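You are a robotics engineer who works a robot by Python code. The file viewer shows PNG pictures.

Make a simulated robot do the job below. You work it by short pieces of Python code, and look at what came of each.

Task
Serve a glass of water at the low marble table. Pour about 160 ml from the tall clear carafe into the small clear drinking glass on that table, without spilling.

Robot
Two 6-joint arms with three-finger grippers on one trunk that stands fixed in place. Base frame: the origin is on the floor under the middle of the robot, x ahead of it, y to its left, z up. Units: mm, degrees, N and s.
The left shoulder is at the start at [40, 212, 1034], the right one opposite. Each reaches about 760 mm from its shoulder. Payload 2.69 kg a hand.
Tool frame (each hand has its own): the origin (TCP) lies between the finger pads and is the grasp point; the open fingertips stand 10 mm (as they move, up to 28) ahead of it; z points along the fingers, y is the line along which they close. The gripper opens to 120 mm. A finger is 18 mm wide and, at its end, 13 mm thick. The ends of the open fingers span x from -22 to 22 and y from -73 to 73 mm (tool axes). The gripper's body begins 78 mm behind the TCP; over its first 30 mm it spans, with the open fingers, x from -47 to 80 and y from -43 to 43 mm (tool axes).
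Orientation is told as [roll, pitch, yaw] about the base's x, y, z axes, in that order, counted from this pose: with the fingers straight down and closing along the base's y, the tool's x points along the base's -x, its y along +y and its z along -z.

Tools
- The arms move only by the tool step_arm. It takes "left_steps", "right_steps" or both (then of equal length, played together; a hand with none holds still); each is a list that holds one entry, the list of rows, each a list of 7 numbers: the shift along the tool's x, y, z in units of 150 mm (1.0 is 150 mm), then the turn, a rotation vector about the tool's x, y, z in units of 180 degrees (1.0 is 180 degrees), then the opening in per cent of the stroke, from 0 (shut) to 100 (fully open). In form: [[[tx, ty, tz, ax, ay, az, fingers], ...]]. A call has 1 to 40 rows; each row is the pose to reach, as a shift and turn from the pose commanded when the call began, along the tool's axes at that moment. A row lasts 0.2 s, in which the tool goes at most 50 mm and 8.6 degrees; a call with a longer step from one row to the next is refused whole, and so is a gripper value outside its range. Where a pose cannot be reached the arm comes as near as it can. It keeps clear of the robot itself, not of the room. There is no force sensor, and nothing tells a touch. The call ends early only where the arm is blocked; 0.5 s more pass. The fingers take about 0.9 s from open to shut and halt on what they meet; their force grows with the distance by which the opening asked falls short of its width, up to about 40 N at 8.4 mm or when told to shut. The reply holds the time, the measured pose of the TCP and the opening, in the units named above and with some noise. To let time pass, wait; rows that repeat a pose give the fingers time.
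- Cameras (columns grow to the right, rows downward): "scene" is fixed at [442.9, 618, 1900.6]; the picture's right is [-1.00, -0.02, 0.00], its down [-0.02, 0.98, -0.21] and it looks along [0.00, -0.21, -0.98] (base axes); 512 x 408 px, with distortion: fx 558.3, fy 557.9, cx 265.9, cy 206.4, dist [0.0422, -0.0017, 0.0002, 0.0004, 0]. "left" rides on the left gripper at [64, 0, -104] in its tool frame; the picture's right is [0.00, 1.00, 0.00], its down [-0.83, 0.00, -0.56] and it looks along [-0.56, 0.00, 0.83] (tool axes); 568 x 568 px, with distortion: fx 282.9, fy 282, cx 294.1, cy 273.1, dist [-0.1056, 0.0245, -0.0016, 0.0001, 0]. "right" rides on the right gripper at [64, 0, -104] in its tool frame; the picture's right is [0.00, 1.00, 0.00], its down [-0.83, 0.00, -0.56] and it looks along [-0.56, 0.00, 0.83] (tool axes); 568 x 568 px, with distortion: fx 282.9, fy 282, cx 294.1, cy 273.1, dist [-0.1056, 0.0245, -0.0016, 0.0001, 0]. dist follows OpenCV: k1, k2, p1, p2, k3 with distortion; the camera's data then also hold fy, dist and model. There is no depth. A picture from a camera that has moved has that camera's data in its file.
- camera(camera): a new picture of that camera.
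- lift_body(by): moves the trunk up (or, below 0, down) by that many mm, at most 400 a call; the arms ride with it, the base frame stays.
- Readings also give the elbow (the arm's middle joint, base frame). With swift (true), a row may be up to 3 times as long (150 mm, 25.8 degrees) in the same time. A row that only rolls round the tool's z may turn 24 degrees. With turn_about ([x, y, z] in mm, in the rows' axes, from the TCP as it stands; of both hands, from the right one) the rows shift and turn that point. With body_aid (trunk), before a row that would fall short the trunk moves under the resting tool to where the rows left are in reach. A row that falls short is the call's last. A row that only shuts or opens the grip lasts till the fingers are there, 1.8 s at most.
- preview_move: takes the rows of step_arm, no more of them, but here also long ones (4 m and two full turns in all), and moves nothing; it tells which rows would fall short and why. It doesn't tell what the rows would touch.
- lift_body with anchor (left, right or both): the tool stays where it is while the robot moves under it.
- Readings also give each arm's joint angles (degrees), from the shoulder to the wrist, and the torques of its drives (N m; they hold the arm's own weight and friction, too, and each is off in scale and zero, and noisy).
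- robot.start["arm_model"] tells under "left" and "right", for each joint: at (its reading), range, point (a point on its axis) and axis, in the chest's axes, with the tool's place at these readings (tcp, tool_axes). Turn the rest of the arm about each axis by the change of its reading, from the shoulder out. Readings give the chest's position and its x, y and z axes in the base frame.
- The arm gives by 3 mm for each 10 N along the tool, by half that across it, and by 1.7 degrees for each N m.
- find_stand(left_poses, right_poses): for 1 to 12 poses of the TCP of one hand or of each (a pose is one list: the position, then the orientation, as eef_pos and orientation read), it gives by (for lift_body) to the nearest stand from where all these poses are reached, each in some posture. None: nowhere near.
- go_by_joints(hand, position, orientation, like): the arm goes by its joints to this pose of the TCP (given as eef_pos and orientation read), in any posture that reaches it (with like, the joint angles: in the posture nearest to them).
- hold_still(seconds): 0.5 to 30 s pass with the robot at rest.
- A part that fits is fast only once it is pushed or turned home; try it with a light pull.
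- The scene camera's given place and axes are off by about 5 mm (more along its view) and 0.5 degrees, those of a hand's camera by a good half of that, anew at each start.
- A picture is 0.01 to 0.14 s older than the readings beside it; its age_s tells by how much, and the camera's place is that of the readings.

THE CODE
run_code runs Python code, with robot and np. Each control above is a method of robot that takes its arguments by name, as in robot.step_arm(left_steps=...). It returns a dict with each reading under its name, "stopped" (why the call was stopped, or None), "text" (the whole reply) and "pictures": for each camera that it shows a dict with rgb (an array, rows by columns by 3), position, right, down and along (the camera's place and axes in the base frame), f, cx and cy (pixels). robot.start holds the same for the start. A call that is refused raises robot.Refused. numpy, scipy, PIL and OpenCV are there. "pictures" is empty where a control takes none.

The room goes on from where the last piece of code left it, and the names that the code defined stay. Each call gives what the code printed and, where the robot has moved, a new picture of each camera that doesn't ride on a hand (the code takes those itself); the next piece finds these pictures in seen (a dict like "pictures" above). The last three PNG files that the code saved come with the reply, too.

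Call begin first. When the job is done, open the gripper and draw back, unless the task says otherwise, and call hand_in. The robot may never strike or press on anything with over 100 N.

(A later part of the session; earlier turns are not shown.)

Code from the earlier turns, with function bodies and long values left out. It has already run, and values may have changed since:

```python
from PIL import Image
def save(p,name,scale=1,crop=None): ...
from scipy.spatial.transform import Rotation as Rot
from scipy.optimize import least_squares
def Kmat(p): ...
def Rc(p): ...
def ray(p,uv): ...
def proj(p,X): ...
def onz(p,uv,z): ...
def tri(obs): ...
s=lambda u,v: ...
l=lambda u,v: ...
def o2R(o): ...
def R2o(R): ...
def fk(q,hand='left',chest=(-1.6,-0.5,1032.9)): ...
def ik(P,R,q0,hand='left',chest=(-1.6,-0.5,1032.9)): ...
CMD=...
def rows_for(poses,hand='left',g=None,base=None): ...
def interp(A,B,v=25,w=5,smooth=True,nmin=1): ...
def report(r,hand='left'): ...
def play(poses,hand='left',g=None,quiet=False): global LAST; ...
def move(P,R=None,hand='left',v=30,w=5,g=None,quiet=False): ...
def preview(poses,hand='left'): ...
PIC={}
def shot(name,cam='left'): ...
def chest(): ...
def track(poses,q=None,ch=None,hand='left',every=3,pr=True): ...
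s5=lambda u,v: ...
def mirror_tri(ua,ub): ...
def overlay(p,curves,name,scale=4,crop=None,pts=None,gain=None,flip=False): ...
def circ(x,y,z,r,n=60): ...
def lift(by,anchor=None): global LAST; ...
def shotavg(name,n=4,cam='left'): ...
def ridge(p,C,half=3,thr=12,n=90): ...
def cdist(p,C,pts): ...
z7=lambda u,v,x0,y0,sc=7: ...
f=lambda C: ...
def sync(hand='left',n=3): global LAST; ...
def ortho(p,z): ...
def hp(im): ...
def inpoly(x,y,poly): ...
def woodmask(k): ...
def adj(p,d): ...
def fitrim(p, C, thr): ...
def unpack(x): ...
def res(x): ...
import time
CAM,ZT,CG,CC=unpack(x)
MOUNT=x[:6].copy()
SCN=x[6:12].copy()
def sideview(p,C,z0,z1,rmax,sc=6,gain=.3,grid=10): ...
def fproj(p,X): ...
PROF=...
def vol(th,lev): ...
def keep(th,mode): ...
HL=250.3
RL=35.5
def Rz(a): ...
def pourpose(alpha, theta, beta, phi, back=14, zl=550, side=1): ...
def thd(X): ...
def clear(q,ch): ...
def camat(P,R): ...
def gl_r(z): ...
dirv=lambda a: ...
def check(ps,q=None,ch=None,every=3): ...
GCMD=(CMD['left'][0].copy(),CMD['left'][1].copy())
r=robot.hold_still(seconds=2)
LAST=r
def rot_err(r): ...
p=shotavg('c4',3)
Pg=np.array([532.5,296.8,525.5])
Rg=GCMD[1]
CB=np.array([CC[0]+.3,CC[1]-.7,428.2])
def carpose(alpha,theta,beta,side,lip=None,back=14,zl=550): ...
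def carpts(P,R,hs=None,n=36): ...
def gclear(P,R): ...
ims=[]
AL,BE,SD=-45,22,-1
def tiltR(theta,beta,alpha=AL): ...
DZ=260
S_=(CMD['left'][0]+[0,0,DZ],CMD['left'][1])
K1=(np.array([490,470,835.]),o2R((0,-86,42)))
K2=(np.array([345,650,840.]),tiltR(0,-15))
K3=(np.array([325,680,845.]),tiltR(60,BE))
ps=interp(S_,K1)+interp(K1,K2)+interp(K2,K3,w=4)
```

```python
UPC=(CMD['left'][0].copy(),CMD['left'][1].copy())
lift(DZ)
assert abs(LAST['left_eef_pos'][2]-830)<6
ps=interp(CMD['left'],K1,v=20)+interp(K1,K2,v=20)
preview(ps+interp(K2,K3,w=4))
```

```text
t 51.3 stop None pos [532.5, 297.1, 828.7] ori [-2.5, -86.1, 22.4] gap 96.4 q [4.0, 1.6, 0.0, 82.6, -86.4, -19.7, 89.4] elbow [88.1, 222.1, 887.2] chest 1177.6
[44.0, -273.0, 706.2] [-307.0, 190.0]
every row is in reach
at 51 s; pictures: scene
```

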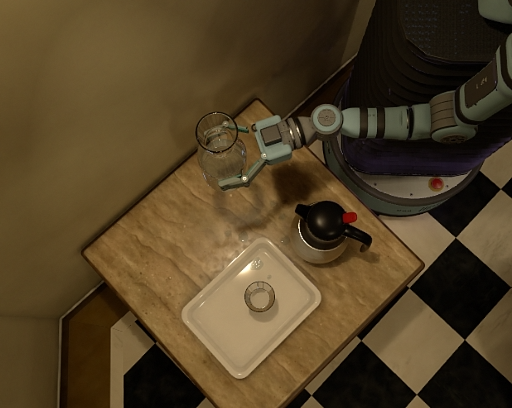

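```python
play(ps)
def sc_adj(p): return adj(p,SCN)
def show_scene(name,crop=(190,220,400,400),sc=5):
    p=sc_adj(shotavg('sc',2,'scene'));P,R=CMD['left']
    overlay(p,[circ(*CG,n=24),carpts(P,R,[0,250.3],24)],name,sc,crop)
show_scene('s1.png',(200,220,420,408))
move(*K3,w=3)
robot.hold_still(seconds=2)
show_scene('s2.png',(200,220,420,408))
p=shotavg('d1',2);save(p,'d1.png',1.7)
```

```text
t 59.0 stop None pos [344.1, 651.5, 837.1] ori [-3.7, -85.6, 63.5] gap 96.4 q [-12.0, 42.1, 0.0, 78.1, -56.6, -52.5, 113.3] elbow [22.5, 410.4, 961.3] chest 1176.3
t 66.6 stop None pos [324.2, 679.2, 843.2] ori [65.7, -28.5, -40.6] gap 96.4 q [-42.3, 72.8, 0.0, 81.1, -48.9, -31.4, 84.7] elbow [1.0, 492.1, 1092.8] chest 1176.3
at 69 s; pictures: scene, s1.png, s2.png, d1.png
```

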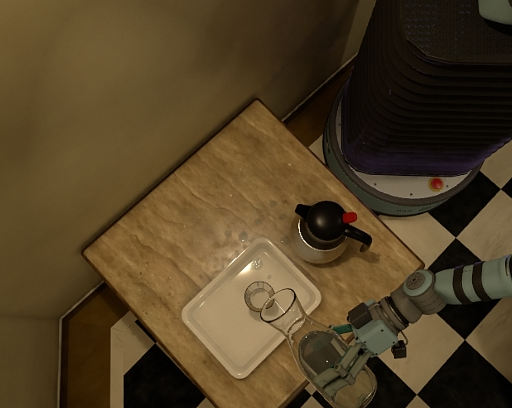

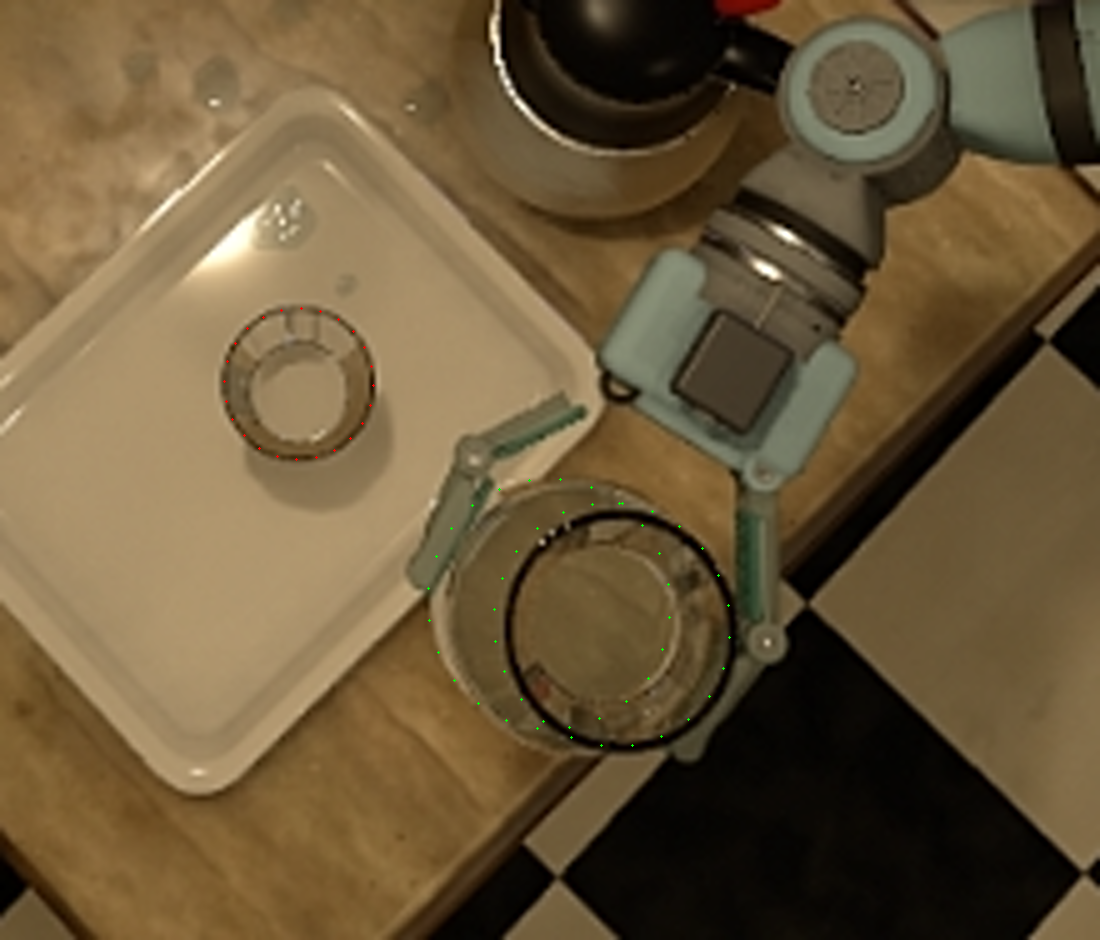

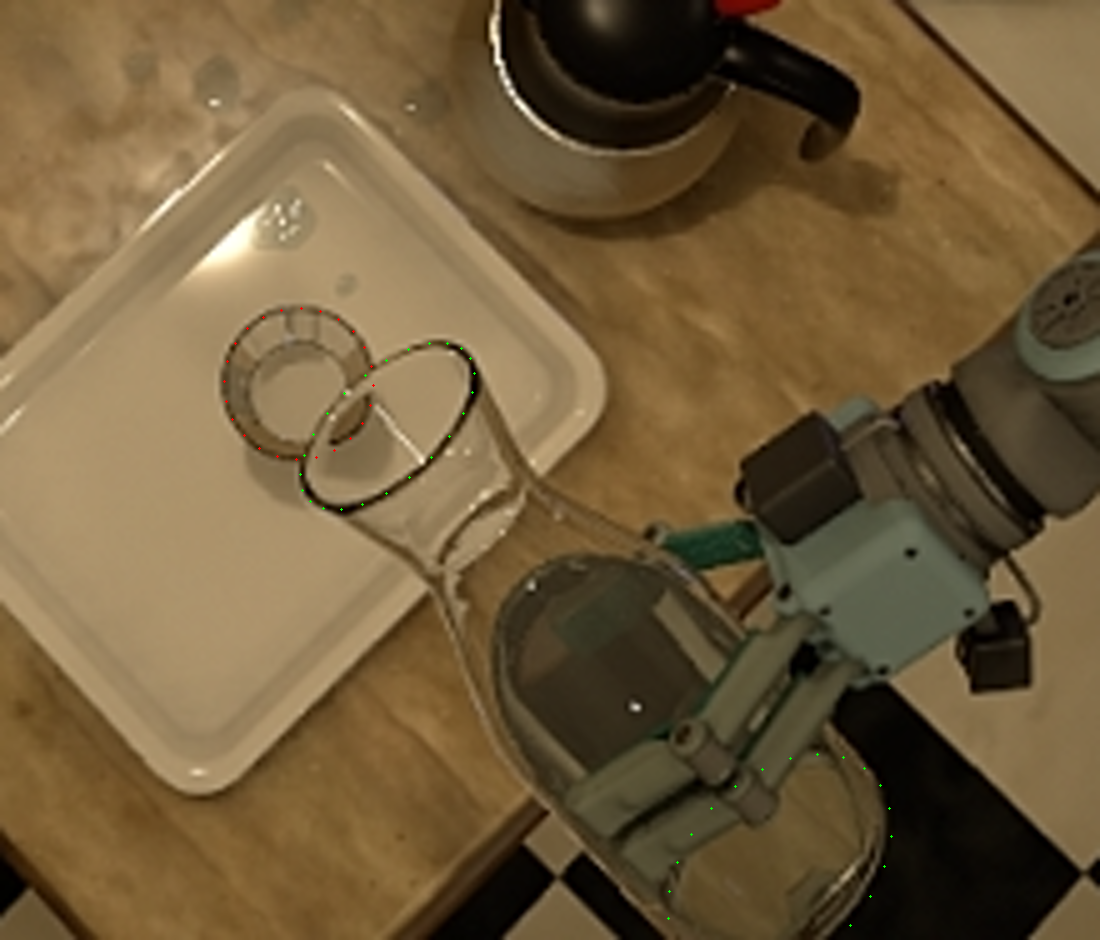

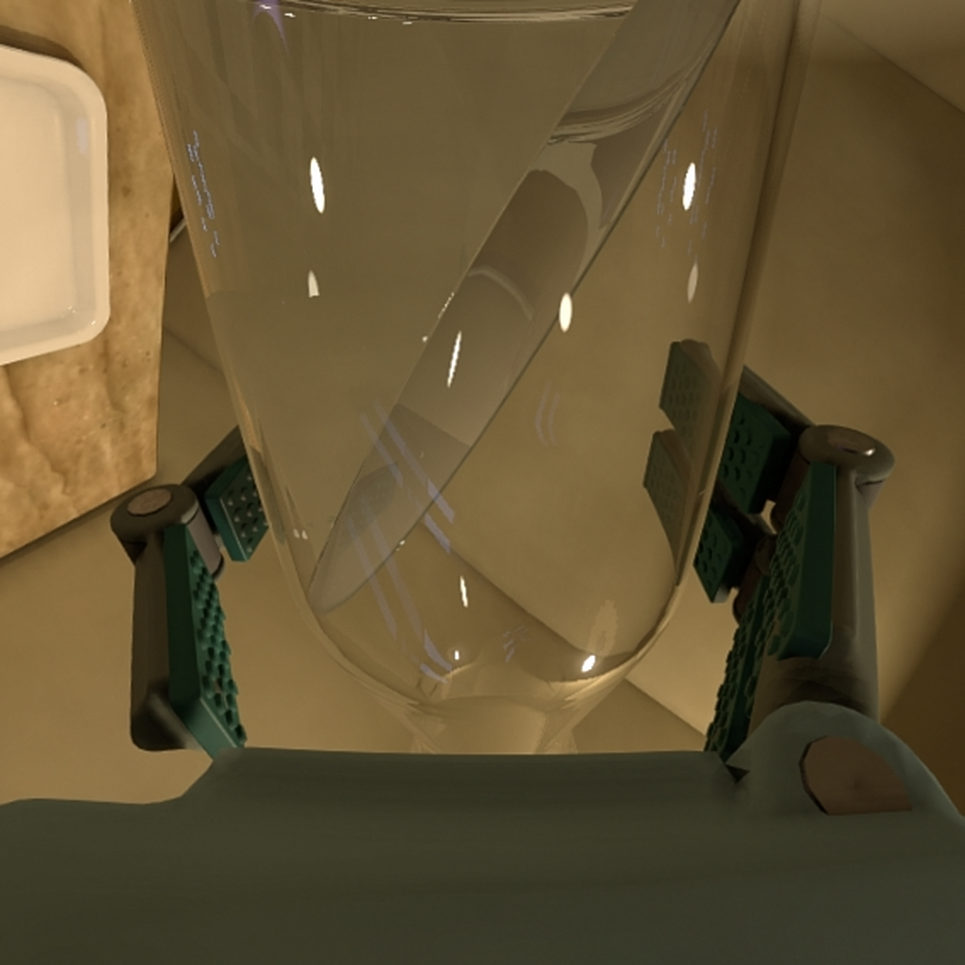

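```python
print(clear(np.array(LAST['left_joint angles']),925),gclear(CMD['left'][0]-[0,0,250],CMD['left'][1]))
lift(-250)
T73=carpose(AL,73,BE,SD,back=12,zl=553)
ps=interp(CMD['left'],T73,v=6,w=1.5)
check(ps,every=4);print([gclear(*p) for p in ps[::4]],gclear(*T73));preview(ps)
```

```text
({'elb': 232, 'fore': 94, 'wr': 83, 'hand': 119}, 538, 81) (np.float64(93.1), 505, 145)
t 72.2 stop None pos [324.6, 677.9, 593.6] ori [65.7, -28.5, -40.7] gap 96.4 q [-40.2, 70.8, 0.0, 80.0, -49.8, -29.8, 83.2] elbow [2.0, 488.5, 836.9] chest 933.0
[43.9, -273.2, 457.2] [-57.0, 440.0]
0 [325.1 679.9 601.1] [-40.7  72.1   0.   80.1 -49.  -29.9  83.5] e0.0 dq0 ({'elb': 235, 'fore': 98, 'wr': 87, 'hand': 122}, 538, 89)
4 [326.9 678.5 588.4] [-34.9  67.    0.   78.2 -47.2 -27.2  72.7] e0.0 dq4 ({'elb': 220, 'fore': 90, 'wr': 79, 'hand': 117}, 539, 75)
8 [330.2 676.  565.9] [-27.   59.9   0.   74.4 -45.2 -24.2  57.2] e0.0 dq4 ({'elb': 194, 'fore': 77, 'wr': 66, 'hand': 108}, 540, 52)
12 [332.9 673.8 546.9] [-21.4  54.8   0.   70.5 -45.7 -22.7  47.4] e0.0 dq2 ({'elb': 173, 'fore': 67, 'wr': 57, 'hand': 101}, 536, 32)
15 [333.7 673.3 541.8] [-20.1  53.5   0.   69.3 -46.1 -22.4  45.4] e0.0 dq0 ({'elb': 167, 'fore': 64, 'wr': 56, 'hand': 99}, 535, 27)
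[(np.float64(96.8), 511, 146), (np.float64(83.5), 501, 142), (np.float64(49.9), 484, 135), (np.float64(21.2), 471, 129)] (np.float64(13.6), 467, 128)
every row is in reach
at 72 s; pictures: scene
```

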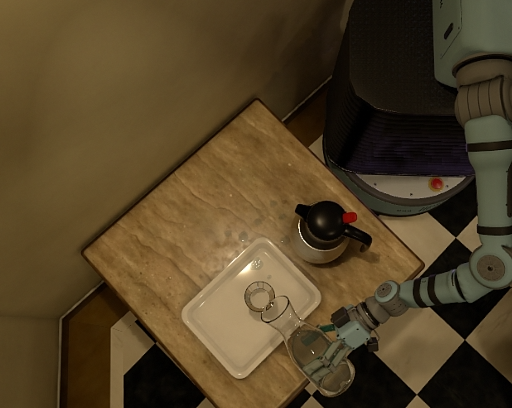

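```python
sync(n=3)
T73=carpose(AL,73,BE,SD,back=12,zl=556)
play(interp(CMD['left'],T73,v=6,w=1.2))
r=robot.hold_still(seconds=2);LAST=r
def state(r):
    P=np.array(r['left_eef_pos']);R=o2R(r['left_orientation']);Q=R@Rg.T;a=Q[:,2];th=np.degrees(np.arccos(a[2]))
    X=carpts(P,R,[250.3],180);lip=X[X[:,2].argmin()]
    return 'tilt %.2f az %.1f lip-glass %s'%(th,np.degrees(np.arctan2(a[1],a[0])),lip-CG[:3])
print(state(r))
def show_left(name,p=None,levels=(503,),sc=5,crop=(120,330,300,455)):
    p=adj(p or shotavg('lf',2),MOUNT)
    a=overlay(p,[],None,sc,crop,gain=.5);b=overlay(p,[circ(*CG)]+[circ(CG[0],CG[1],z,gl_r(z)) for z in levels],None,sc,crop,gain=.5)
    Image.fromarray(np.hstack([a,b])).save(name)
show_scene('s2.png',(200,220,420,408));show_left('l.png',levels=(503,441.5));save(PIC['lf'],'lf.png',1.7)
```

```text
sync d [-0.4 -2.2 -8.4] [-0.2  0.1 -0. ] sd [0.  0.  0.1]
t 77.9 stop None pos [334.8, 674.6, 544.1] ori [66.9, -15.8, -41.2] gap 96.4 q [-21.6, 55.0, 0.0, 71.0, -44.6, -23.3, 45.8] elbow [7.1, 451.3, 765.3] chest 933.0
tilt 72.86 az -45.0 lip-glass [-7.3  9.2 19.1]
at 80 s; pictures: scene, s2.png, l.png, lf.png
```

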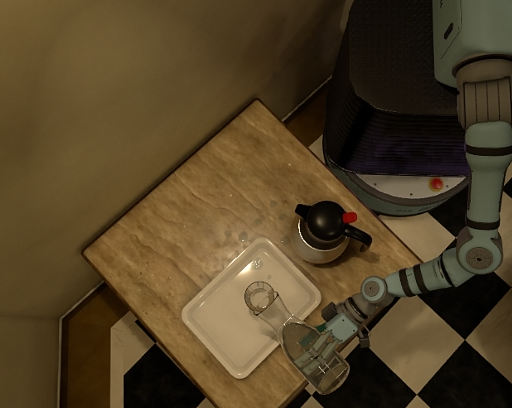

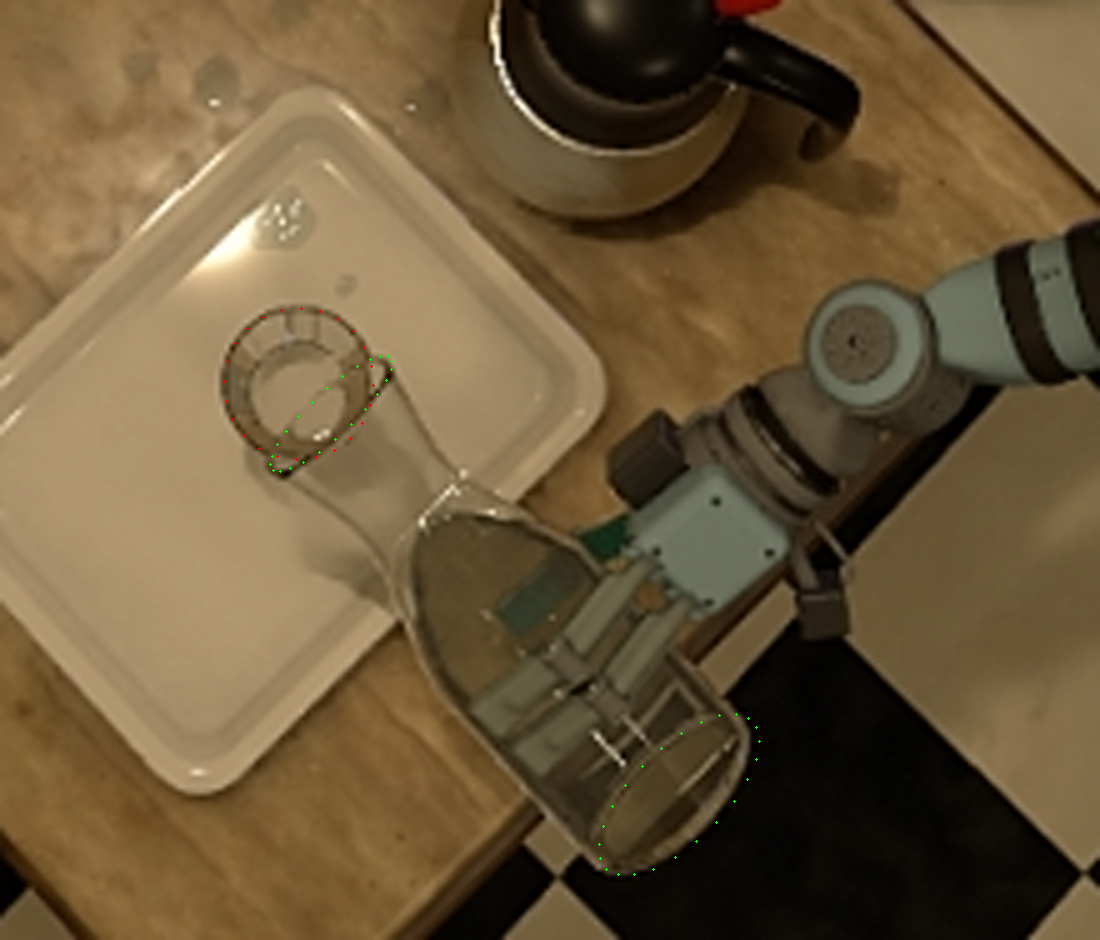

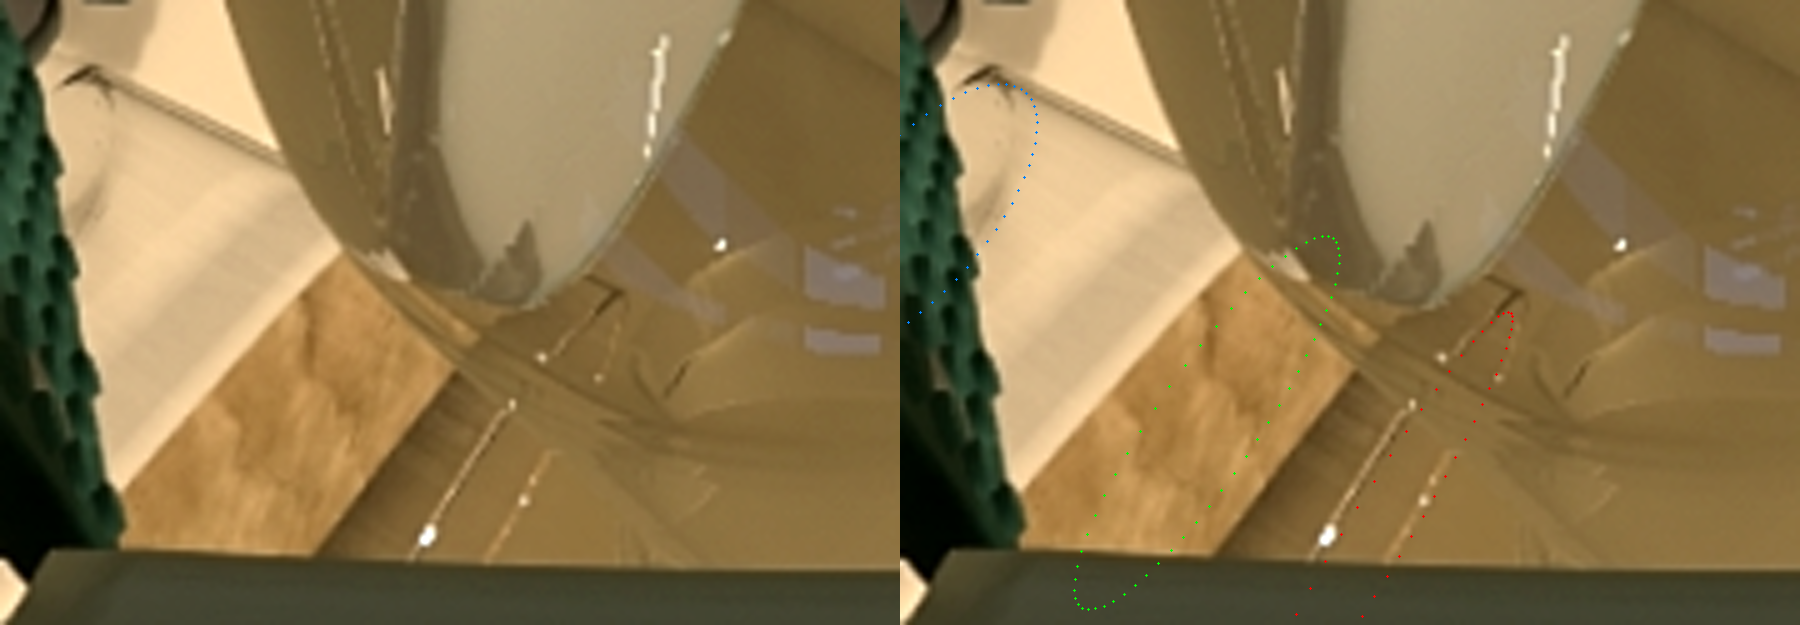

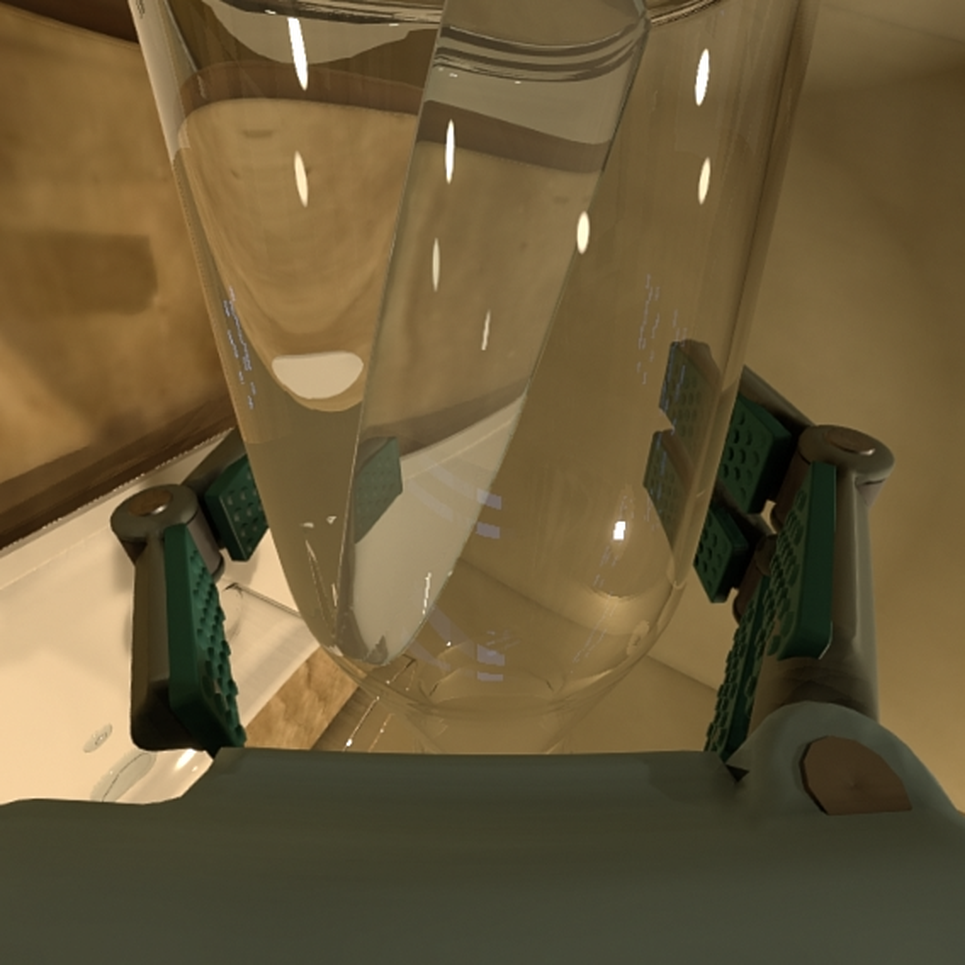

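```python
CURT=[73,556]
def tiltposes(th,n,zl=None,back=12):
    t0,z0=CURT;zl=z0 if zl is None else zl
    u=.5-.5*np.cos(np.pi*np.arange(1,n+1)/n)
    CURT[:]=[th,zl]
    return [carpose(AL,t0+(th-t0)*k,BE,SD,back=back,zl=z0+(zl-z0)*k) for k in u]
play(tiltposes(77,14,552))
r=robot.hold_still(seconds=2);LAST=r;print(state(r))
show_scene('s2.png',(230,260,340,350),9);show_left('l.png',levels=(503,441.5));PIC['e0']=PIC['lf'];PIC['se0']=PIC['sc']
```

```text
t 82.8 stop None pos [334.3, 675.6, 552.2] ori [67.1, -12.0, -41.0] gap 96.4 q [-22.8, 56.3, 0.0, 73.8, -38.5, -26.6, 37.8] elbow [1.7, 455.7, 770.1] chest 933.0
tilt 76.47 az -44.9 lip-glass [-7.  10.4 17.3]
at 85 s; pictures: scene, s2.png, l.png
```

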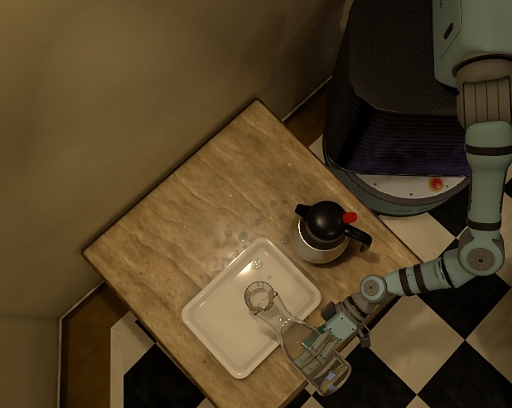

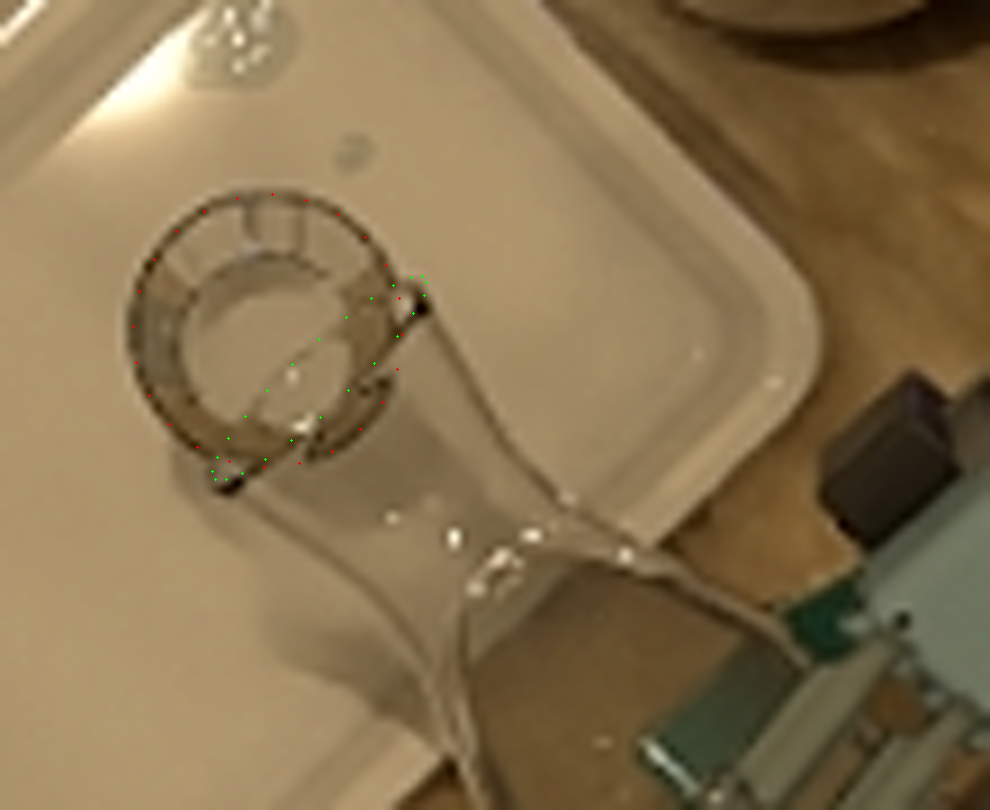

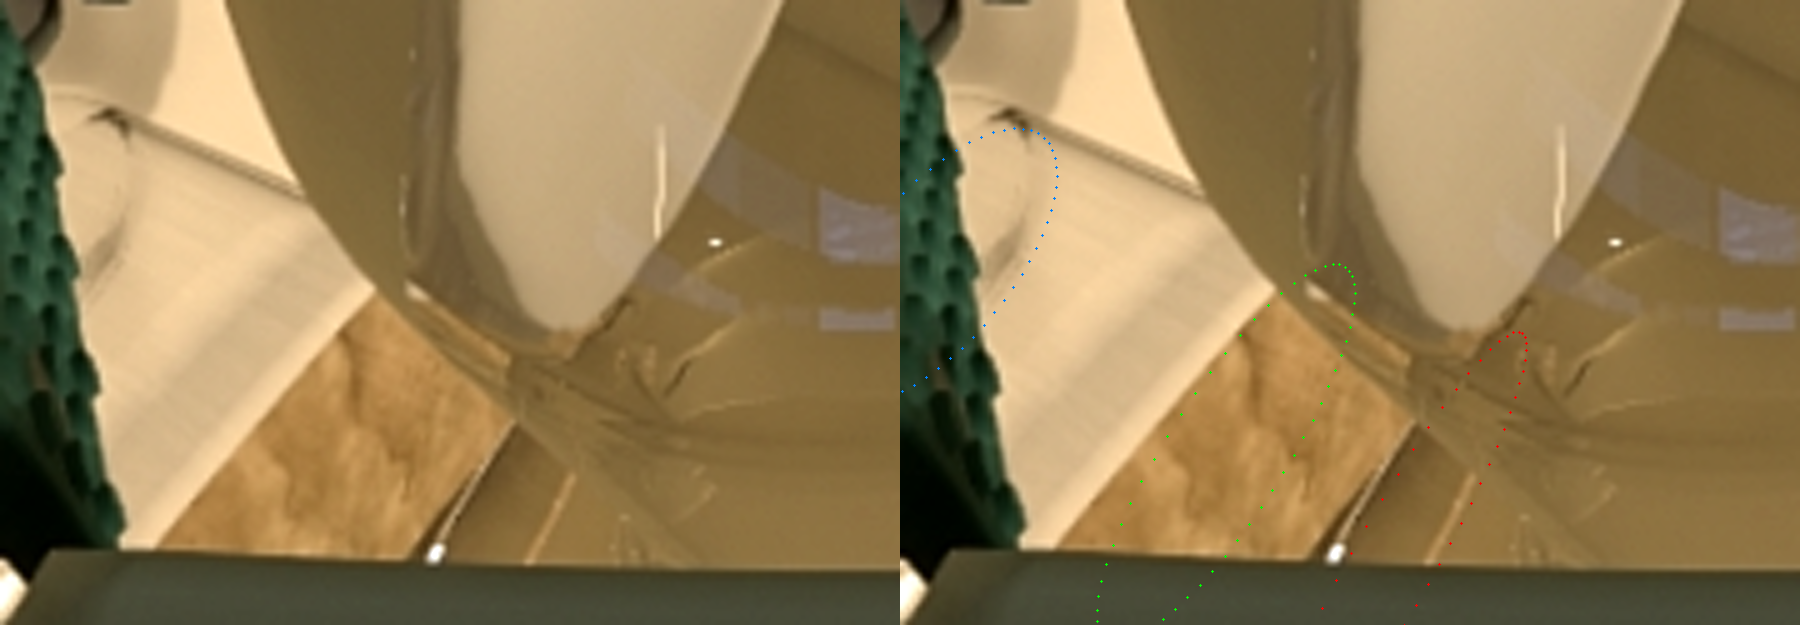

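```python
_tp=tiltposes
def tiltposes(th,n,zl=None,back=9): return _tp(th,n,zl,back)
play(tiltposes(77,4,551),quiet=True)
def pulse(th,n,hold,thback,nb=6):
    F=[];t0=time.time()
    r=play(tiltposes(th,n),quiet=True);print(r['time_s'],state(r));ts=r['time_s']
    while True:
        a=robot.camera(camera='left')['pictures']['left'];b=robot.camera(camera='scene')['pictures']['scene']
        r=robot.hold_still(seconds=.5);F.append((r['time_s'],a,b))
        if r['time_s']-ts>=hold:break
    print(r['time_s'],state(r))
    r=play(tiltposes(thback,nb),quiet=True);print(r['time_s'],state(r))
    return F
def film(F,name):
    F=F[:5]
    a=np.hstack([overlay(f[1],[],None,3,(120,330,250,455)) for f in F]);b=np.hstack([overlay(f[2],[],None,5,(230,265,308,340)) for f in F])
    Image.fromarray(np.vstack([a,b])).save(name);print([f[0] for f in F])
F1=pulse(82,10,3,77)
film(F1,'f.png')
r=robot.hold_still(seconds=2);LAST=r;print(state(r))
show_scene('s2.png',(230,260,340,350),9);show_left('l.png',levels=(503,441.5));PIC['e1']=PIC['lf']
```

```text
88.4 tilt 81.98 az -45.0 lip-glass [-5.   7.7 14.1]
91.7 tilt 81.88 az -45.0 lip-glass [-5.   7.9 14.3]
93.5 tilt 76.97 az -44.8 lip-glass [-3.7  8.3 14.6]
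[90.0, 91.7]
tilt 77.07 az -44.8 lip-glass [-3.7  8.3 14.4]
at 96 s; pictures: scene, f.png, s2.png, l.png
```

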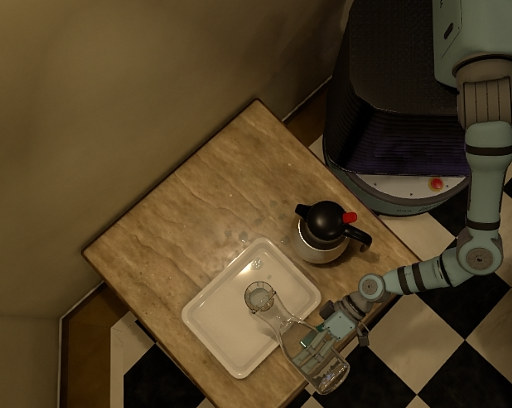

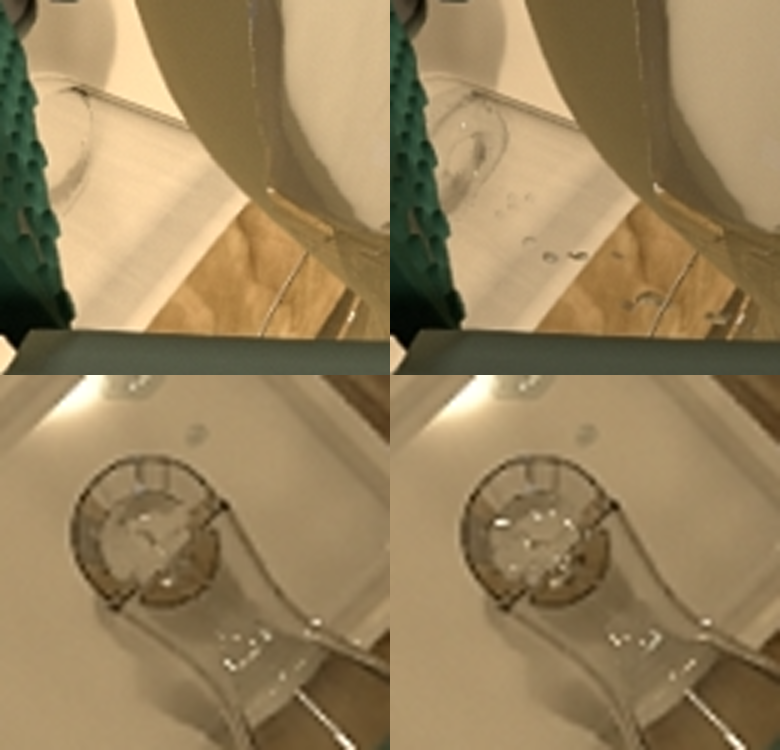

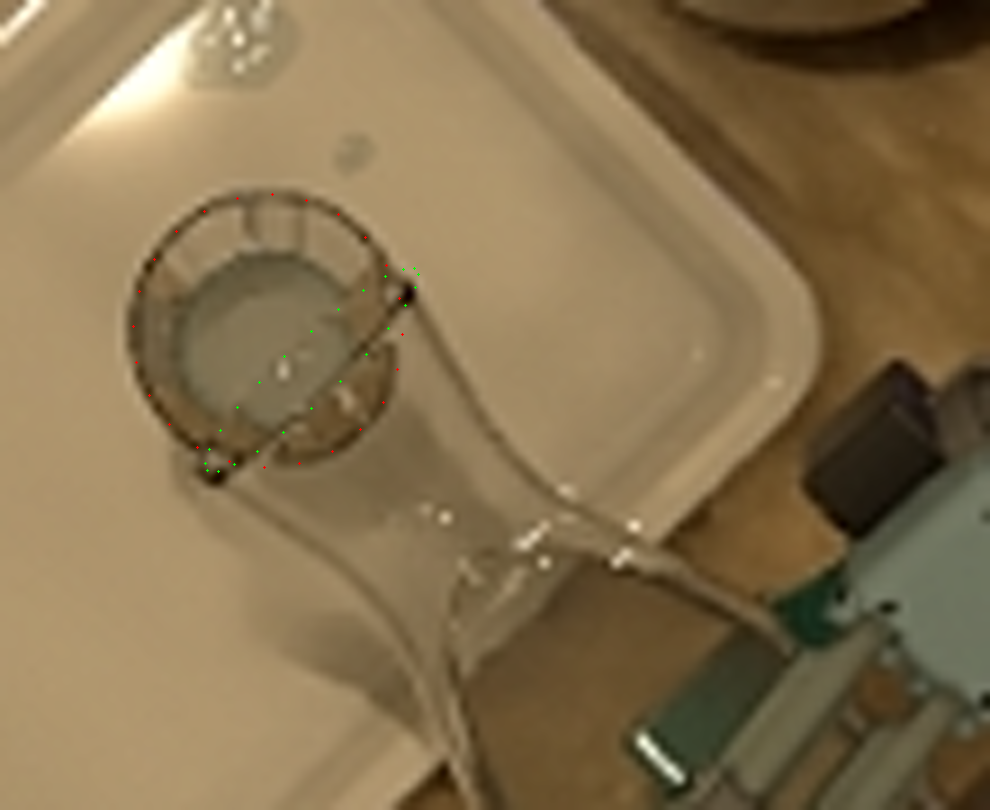

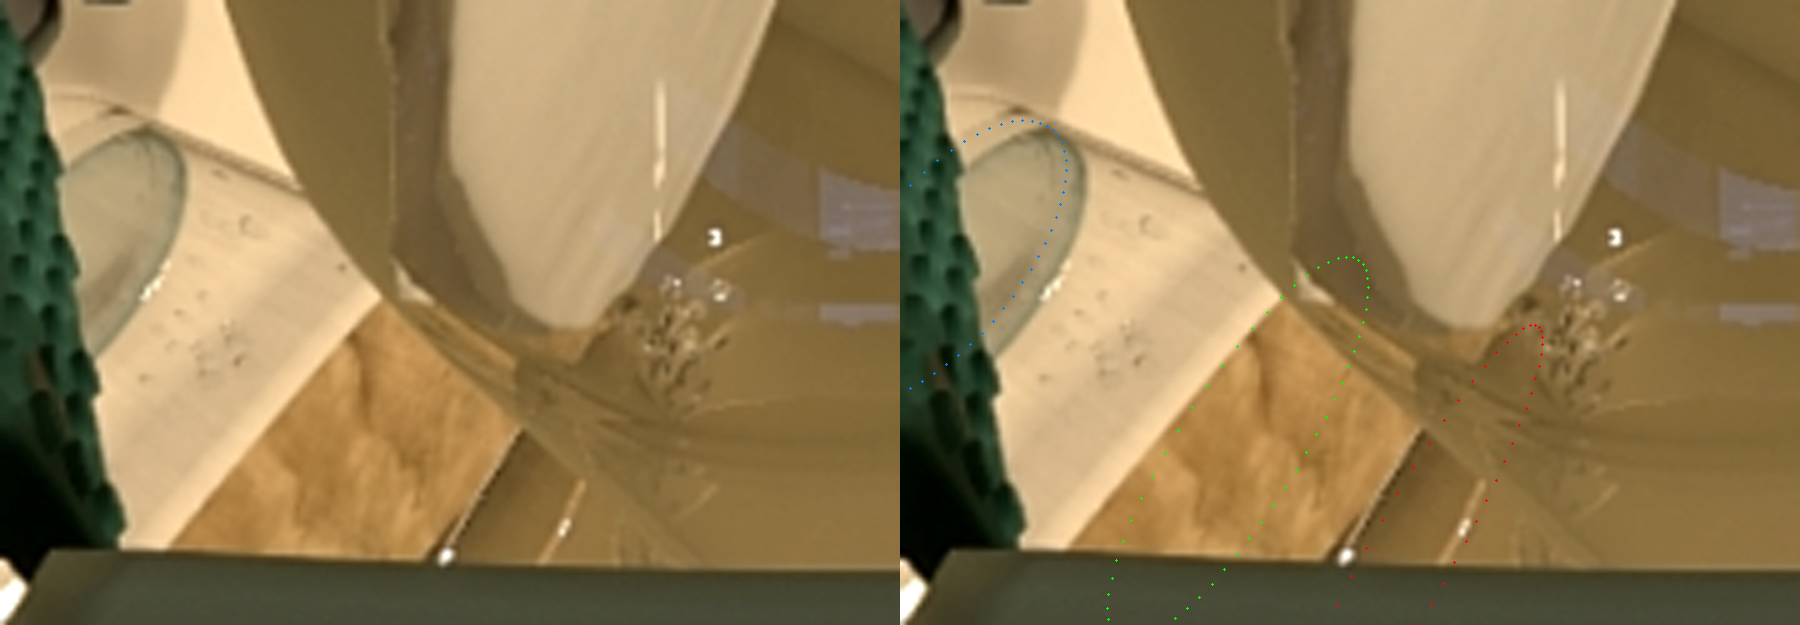

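```python
play(tiltposes(80.5,5),quiet=True)
F2=pulse(85,7,3,77,7)
film(F2,'f.png')
r=robot.hold_still(seconds=2.5);LAST=r;print(state(r))
show_scene('s2.png',(230,260,340,350),9);show_left('l.png',levels=(503,470,441.5));PIC['e2']=PIC['lf']
```

```text
99.2 tilt 84.70 az -44.9 lip-glass [-5.5  8.9 16.3]
102.2 tilt 84.70 az -44.9 lip-glass [-5.5  9.1 16.1]
104.1 tilt 77.17 az -44.7 lip-glass [-5.8  9.1 14. ]
[100.7, 102.2]
tilt 77.17 az -44.7 lip-glass [-5.7  9.  14.2]
at 107 s; pictures: scene, f.png, s2.png, l.png
```

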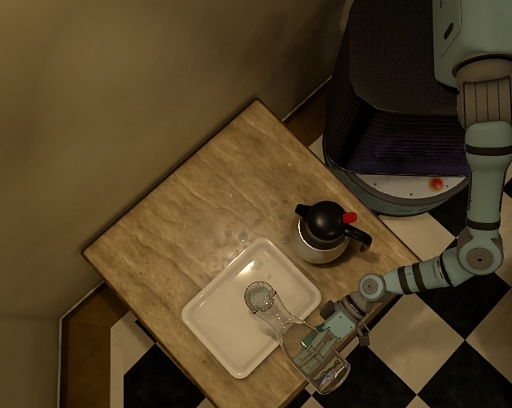

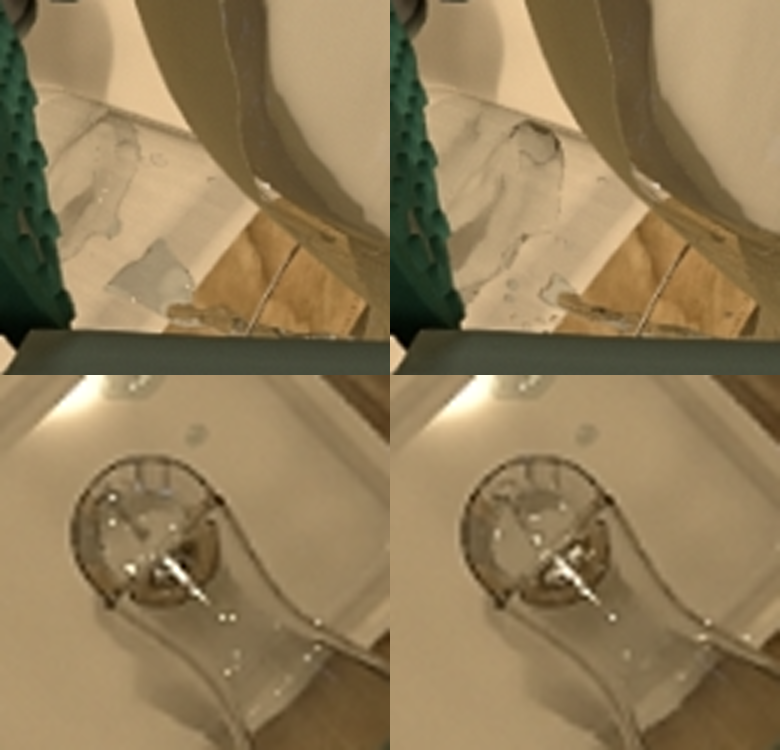

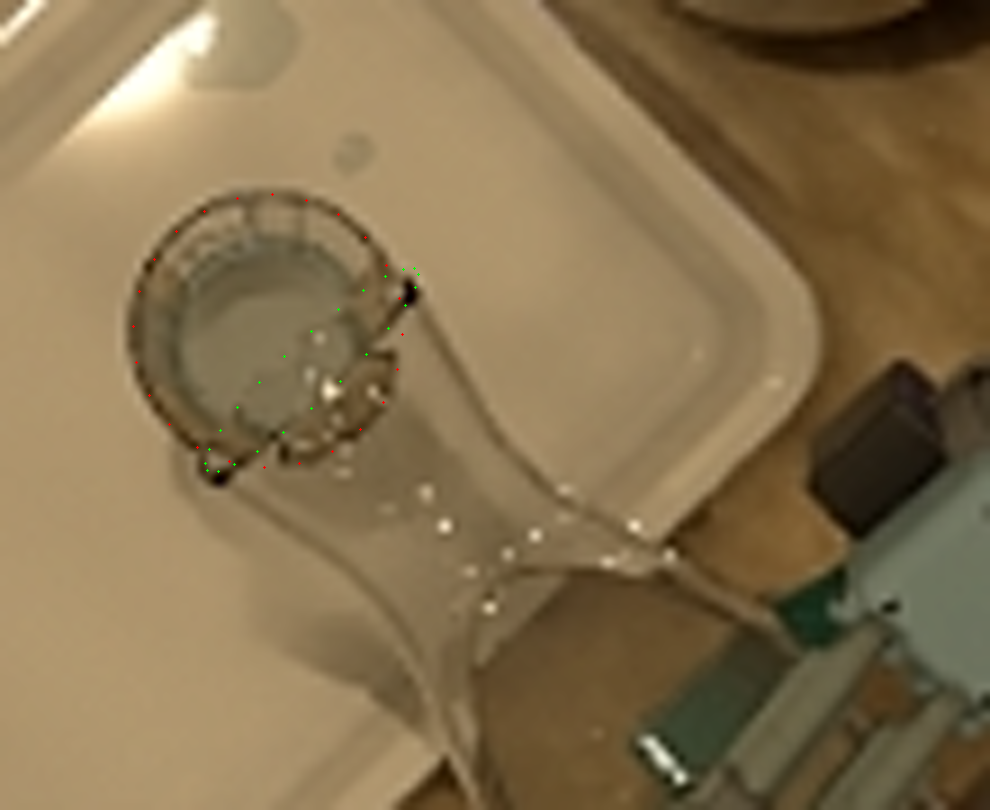

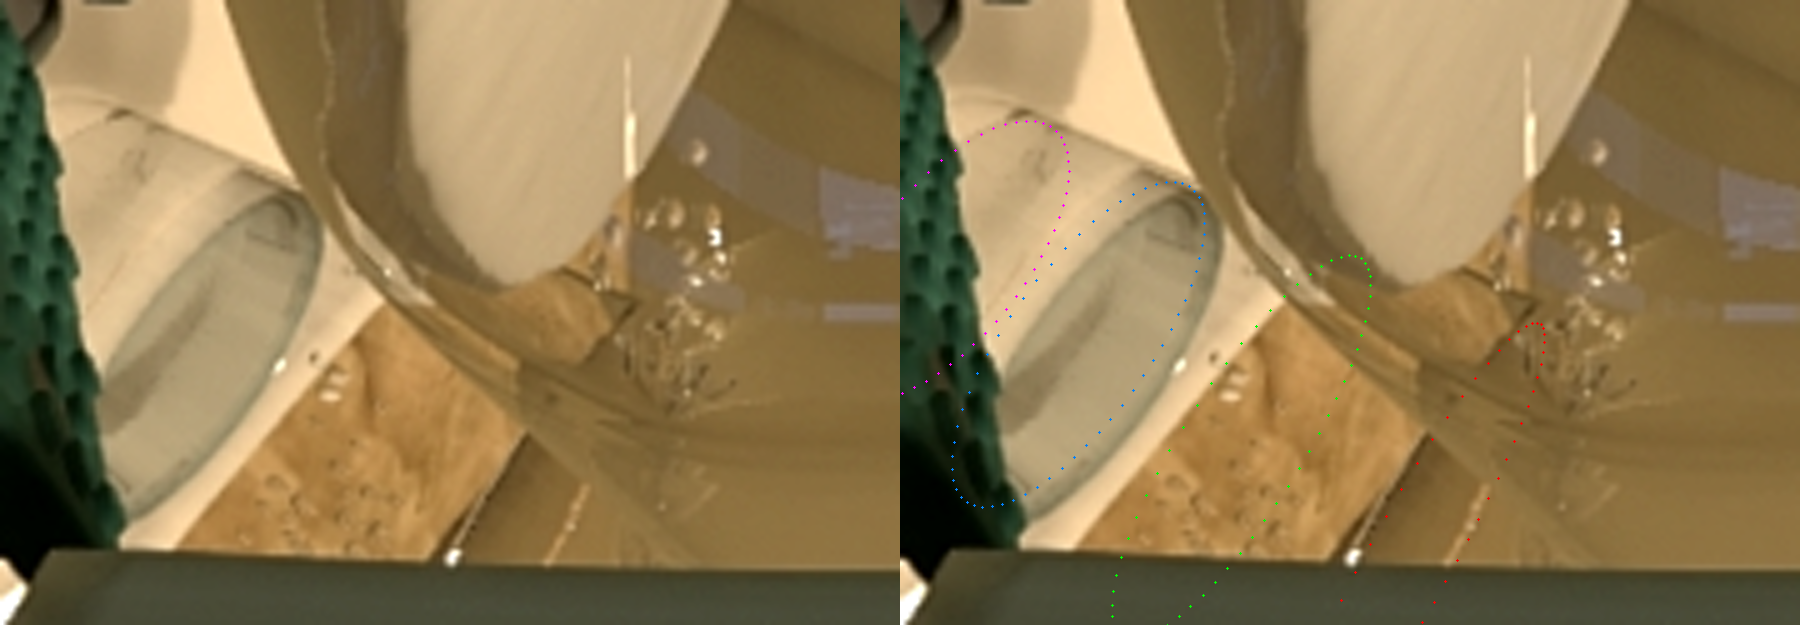

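```python
def gvol(z): r=gl_r(z);return np.pi/(3*.102)*(r**3-25.6**3)/1000
z5=lambda u,v:z7(u,v,120,330,5)
def level(p,rim,water,floor=((118,112),)):
    p=adj(p,MOUNT);rim=np.array([z5(*a) for a in rim]);water=np.array([z5(*a) for a in water]);floor=np.array([z5(*a) for a in floor])
    def f(x):
        c=adj(p,x[:6])
        return np.r_[cdist(c,[*CG[:3],36.1],rim)/.4,cdist(c,[CG[0],CG[1],x[6],gl_r(x[6])],water)/.4,cdist(c,[CG[0],CG[1],440.5,25.6],floor)/.7,x[:3]/2,x[3:6]/.5]
    s=least_squares(f,np.r_[np.zeros(6),480]);x=s.x;print('corr',x[:6],'z %.1f V %.0f'%(x[6],gvol(x[6])),s.fun[:-6]*.4)
    return adj(p,x[:6]),x[6]
c,z=level(PIC['e2'],[(452,556),(490,492),(526,436),(551,560),(588,487)],[(324,240),(290,196),(200,255),(120,360),(280,364),(200,462),(135,515)])
a=overlay(c,[circ(*CG),circ(CG[0],CG[1],z,gl_r(z)),circ(CG[0],CG[1],503,gl_r(503)),circ(CG[0],CG[1],441.5,25.6)],'l.png',7,(120,330,270,455),gain=.5)
c,z=level(PIC['e1'],[(446,556),(484,492),(520,432),(545,560),(584,487)],[(187,180),(150,128),(80,165),(150,290),(100,352)])
# compare the scene before and now for new drops
n=shotavg('sc',3,'scene')
Image.fromarray(np.hstack([overlay(x,[],None,5,(175,225,335,385),gain=.5) for x in (PIC['se0'],n)])).save('s.png')
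```

```text
corr [ 1.2 -1.1 -1.6  0.1 -0.1 -0.4] z 475.5 V 80 [-0.4 -0.2 -0.1 -0.4 -0.4  0.6  0.3  0.5  0.7 -0.   0.7  0.1 -0.6]
corr [ 1.4  0.5 -0.5 -0.   0.1  0.1] z 448.3 V 14 [-0.3  0.1 -0.2 -0.1 -0.4  0.6 -0.6  1.  -0.1  0.1 -0.2]
at 107 s; pictures: l.png, s.png
```

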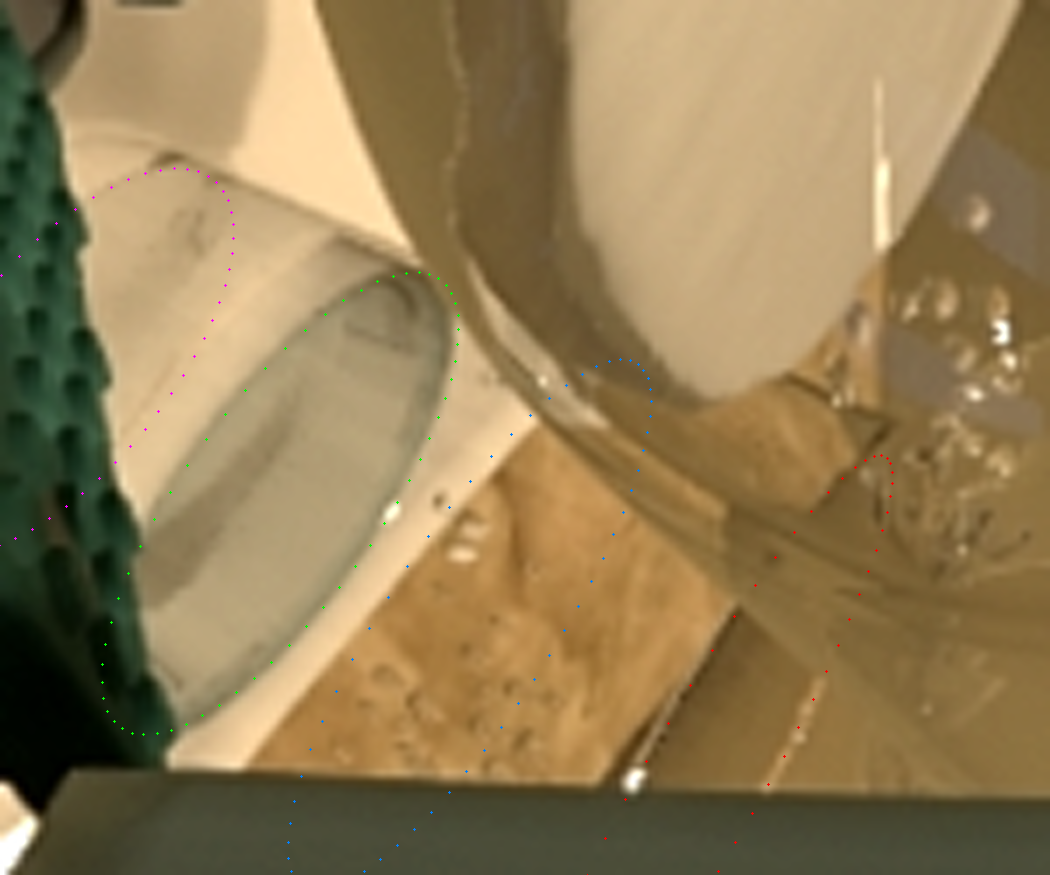

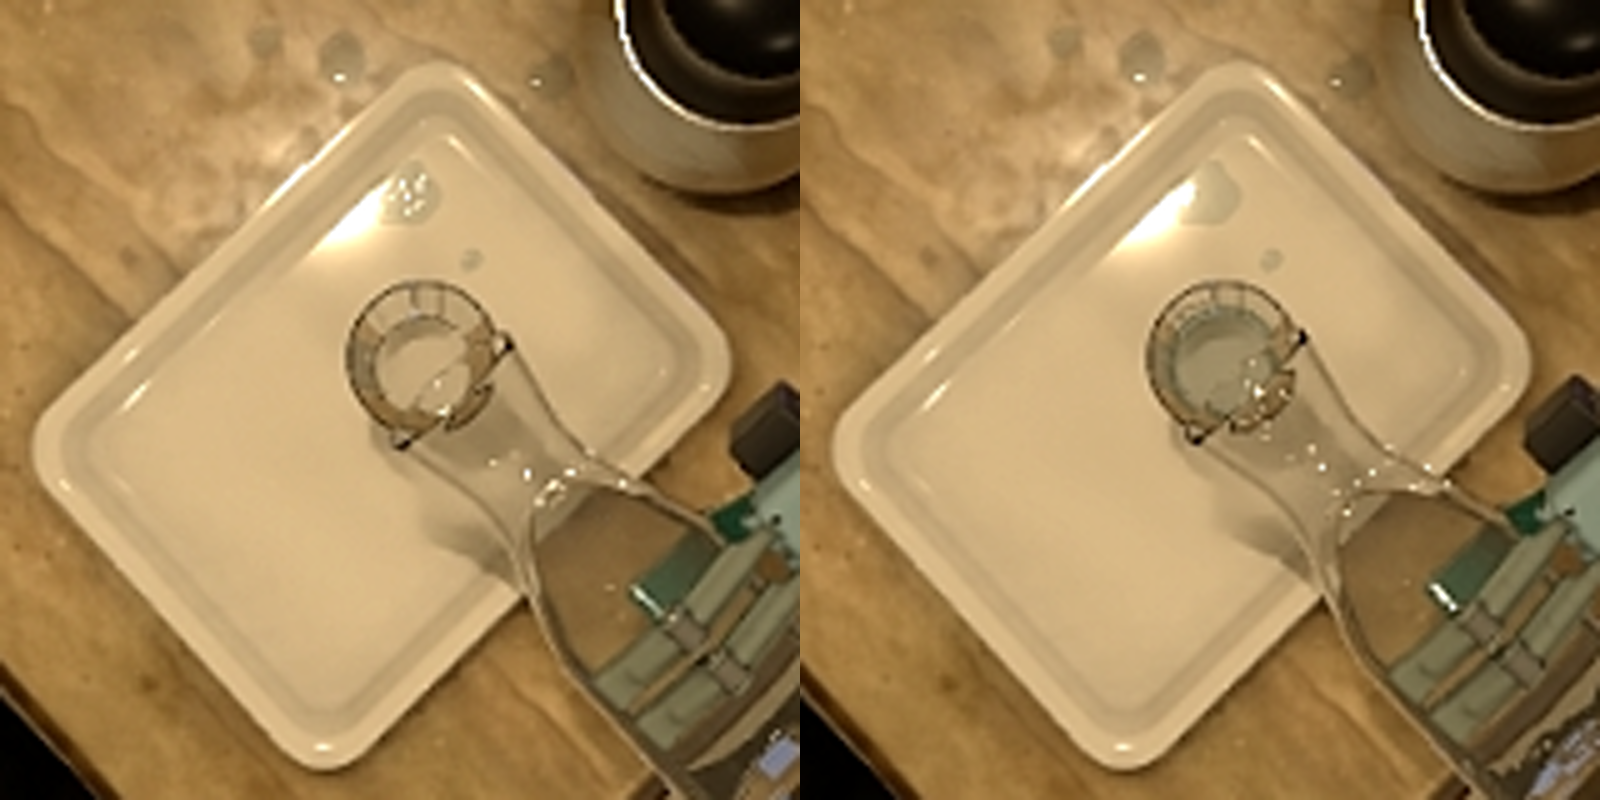

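```python
def tiltposes(th,n,zl=None,back=13): return _tp(th,n,zl,back)
play(tiltposes(82,7,549),quiet=True)
F3=pulse(87,8,2.6,79,7)
film(F3,'f.png')
play(tiltposes(77,4,551),quiet=True)
r=robot.hold_still(seconds=2.5);LAST=r;print(state(r))
show_scene('s2.png',(230,260,340,350),9);show_left('l.png',levels=(503,441.5));PIC['e3']=PIC['lf']
```

```text
111.0 tilt 87.10 az -45.0 lip-glass [-9.4 12.6 10.3]
114.3 tilt 86.99 az -45.0 lip-glass [-9.9 12.1 11. ]
116.2 tilt 78.98 az -44.6 lip-glass [-7.5 13.1 12.4]
[112.7, 114.3]
tilt 76.78 az -45.0 lip-glass [-9.5 10.7 15.6]
at 121 s; pictures: scene, f.png, s2.png, l.png
```

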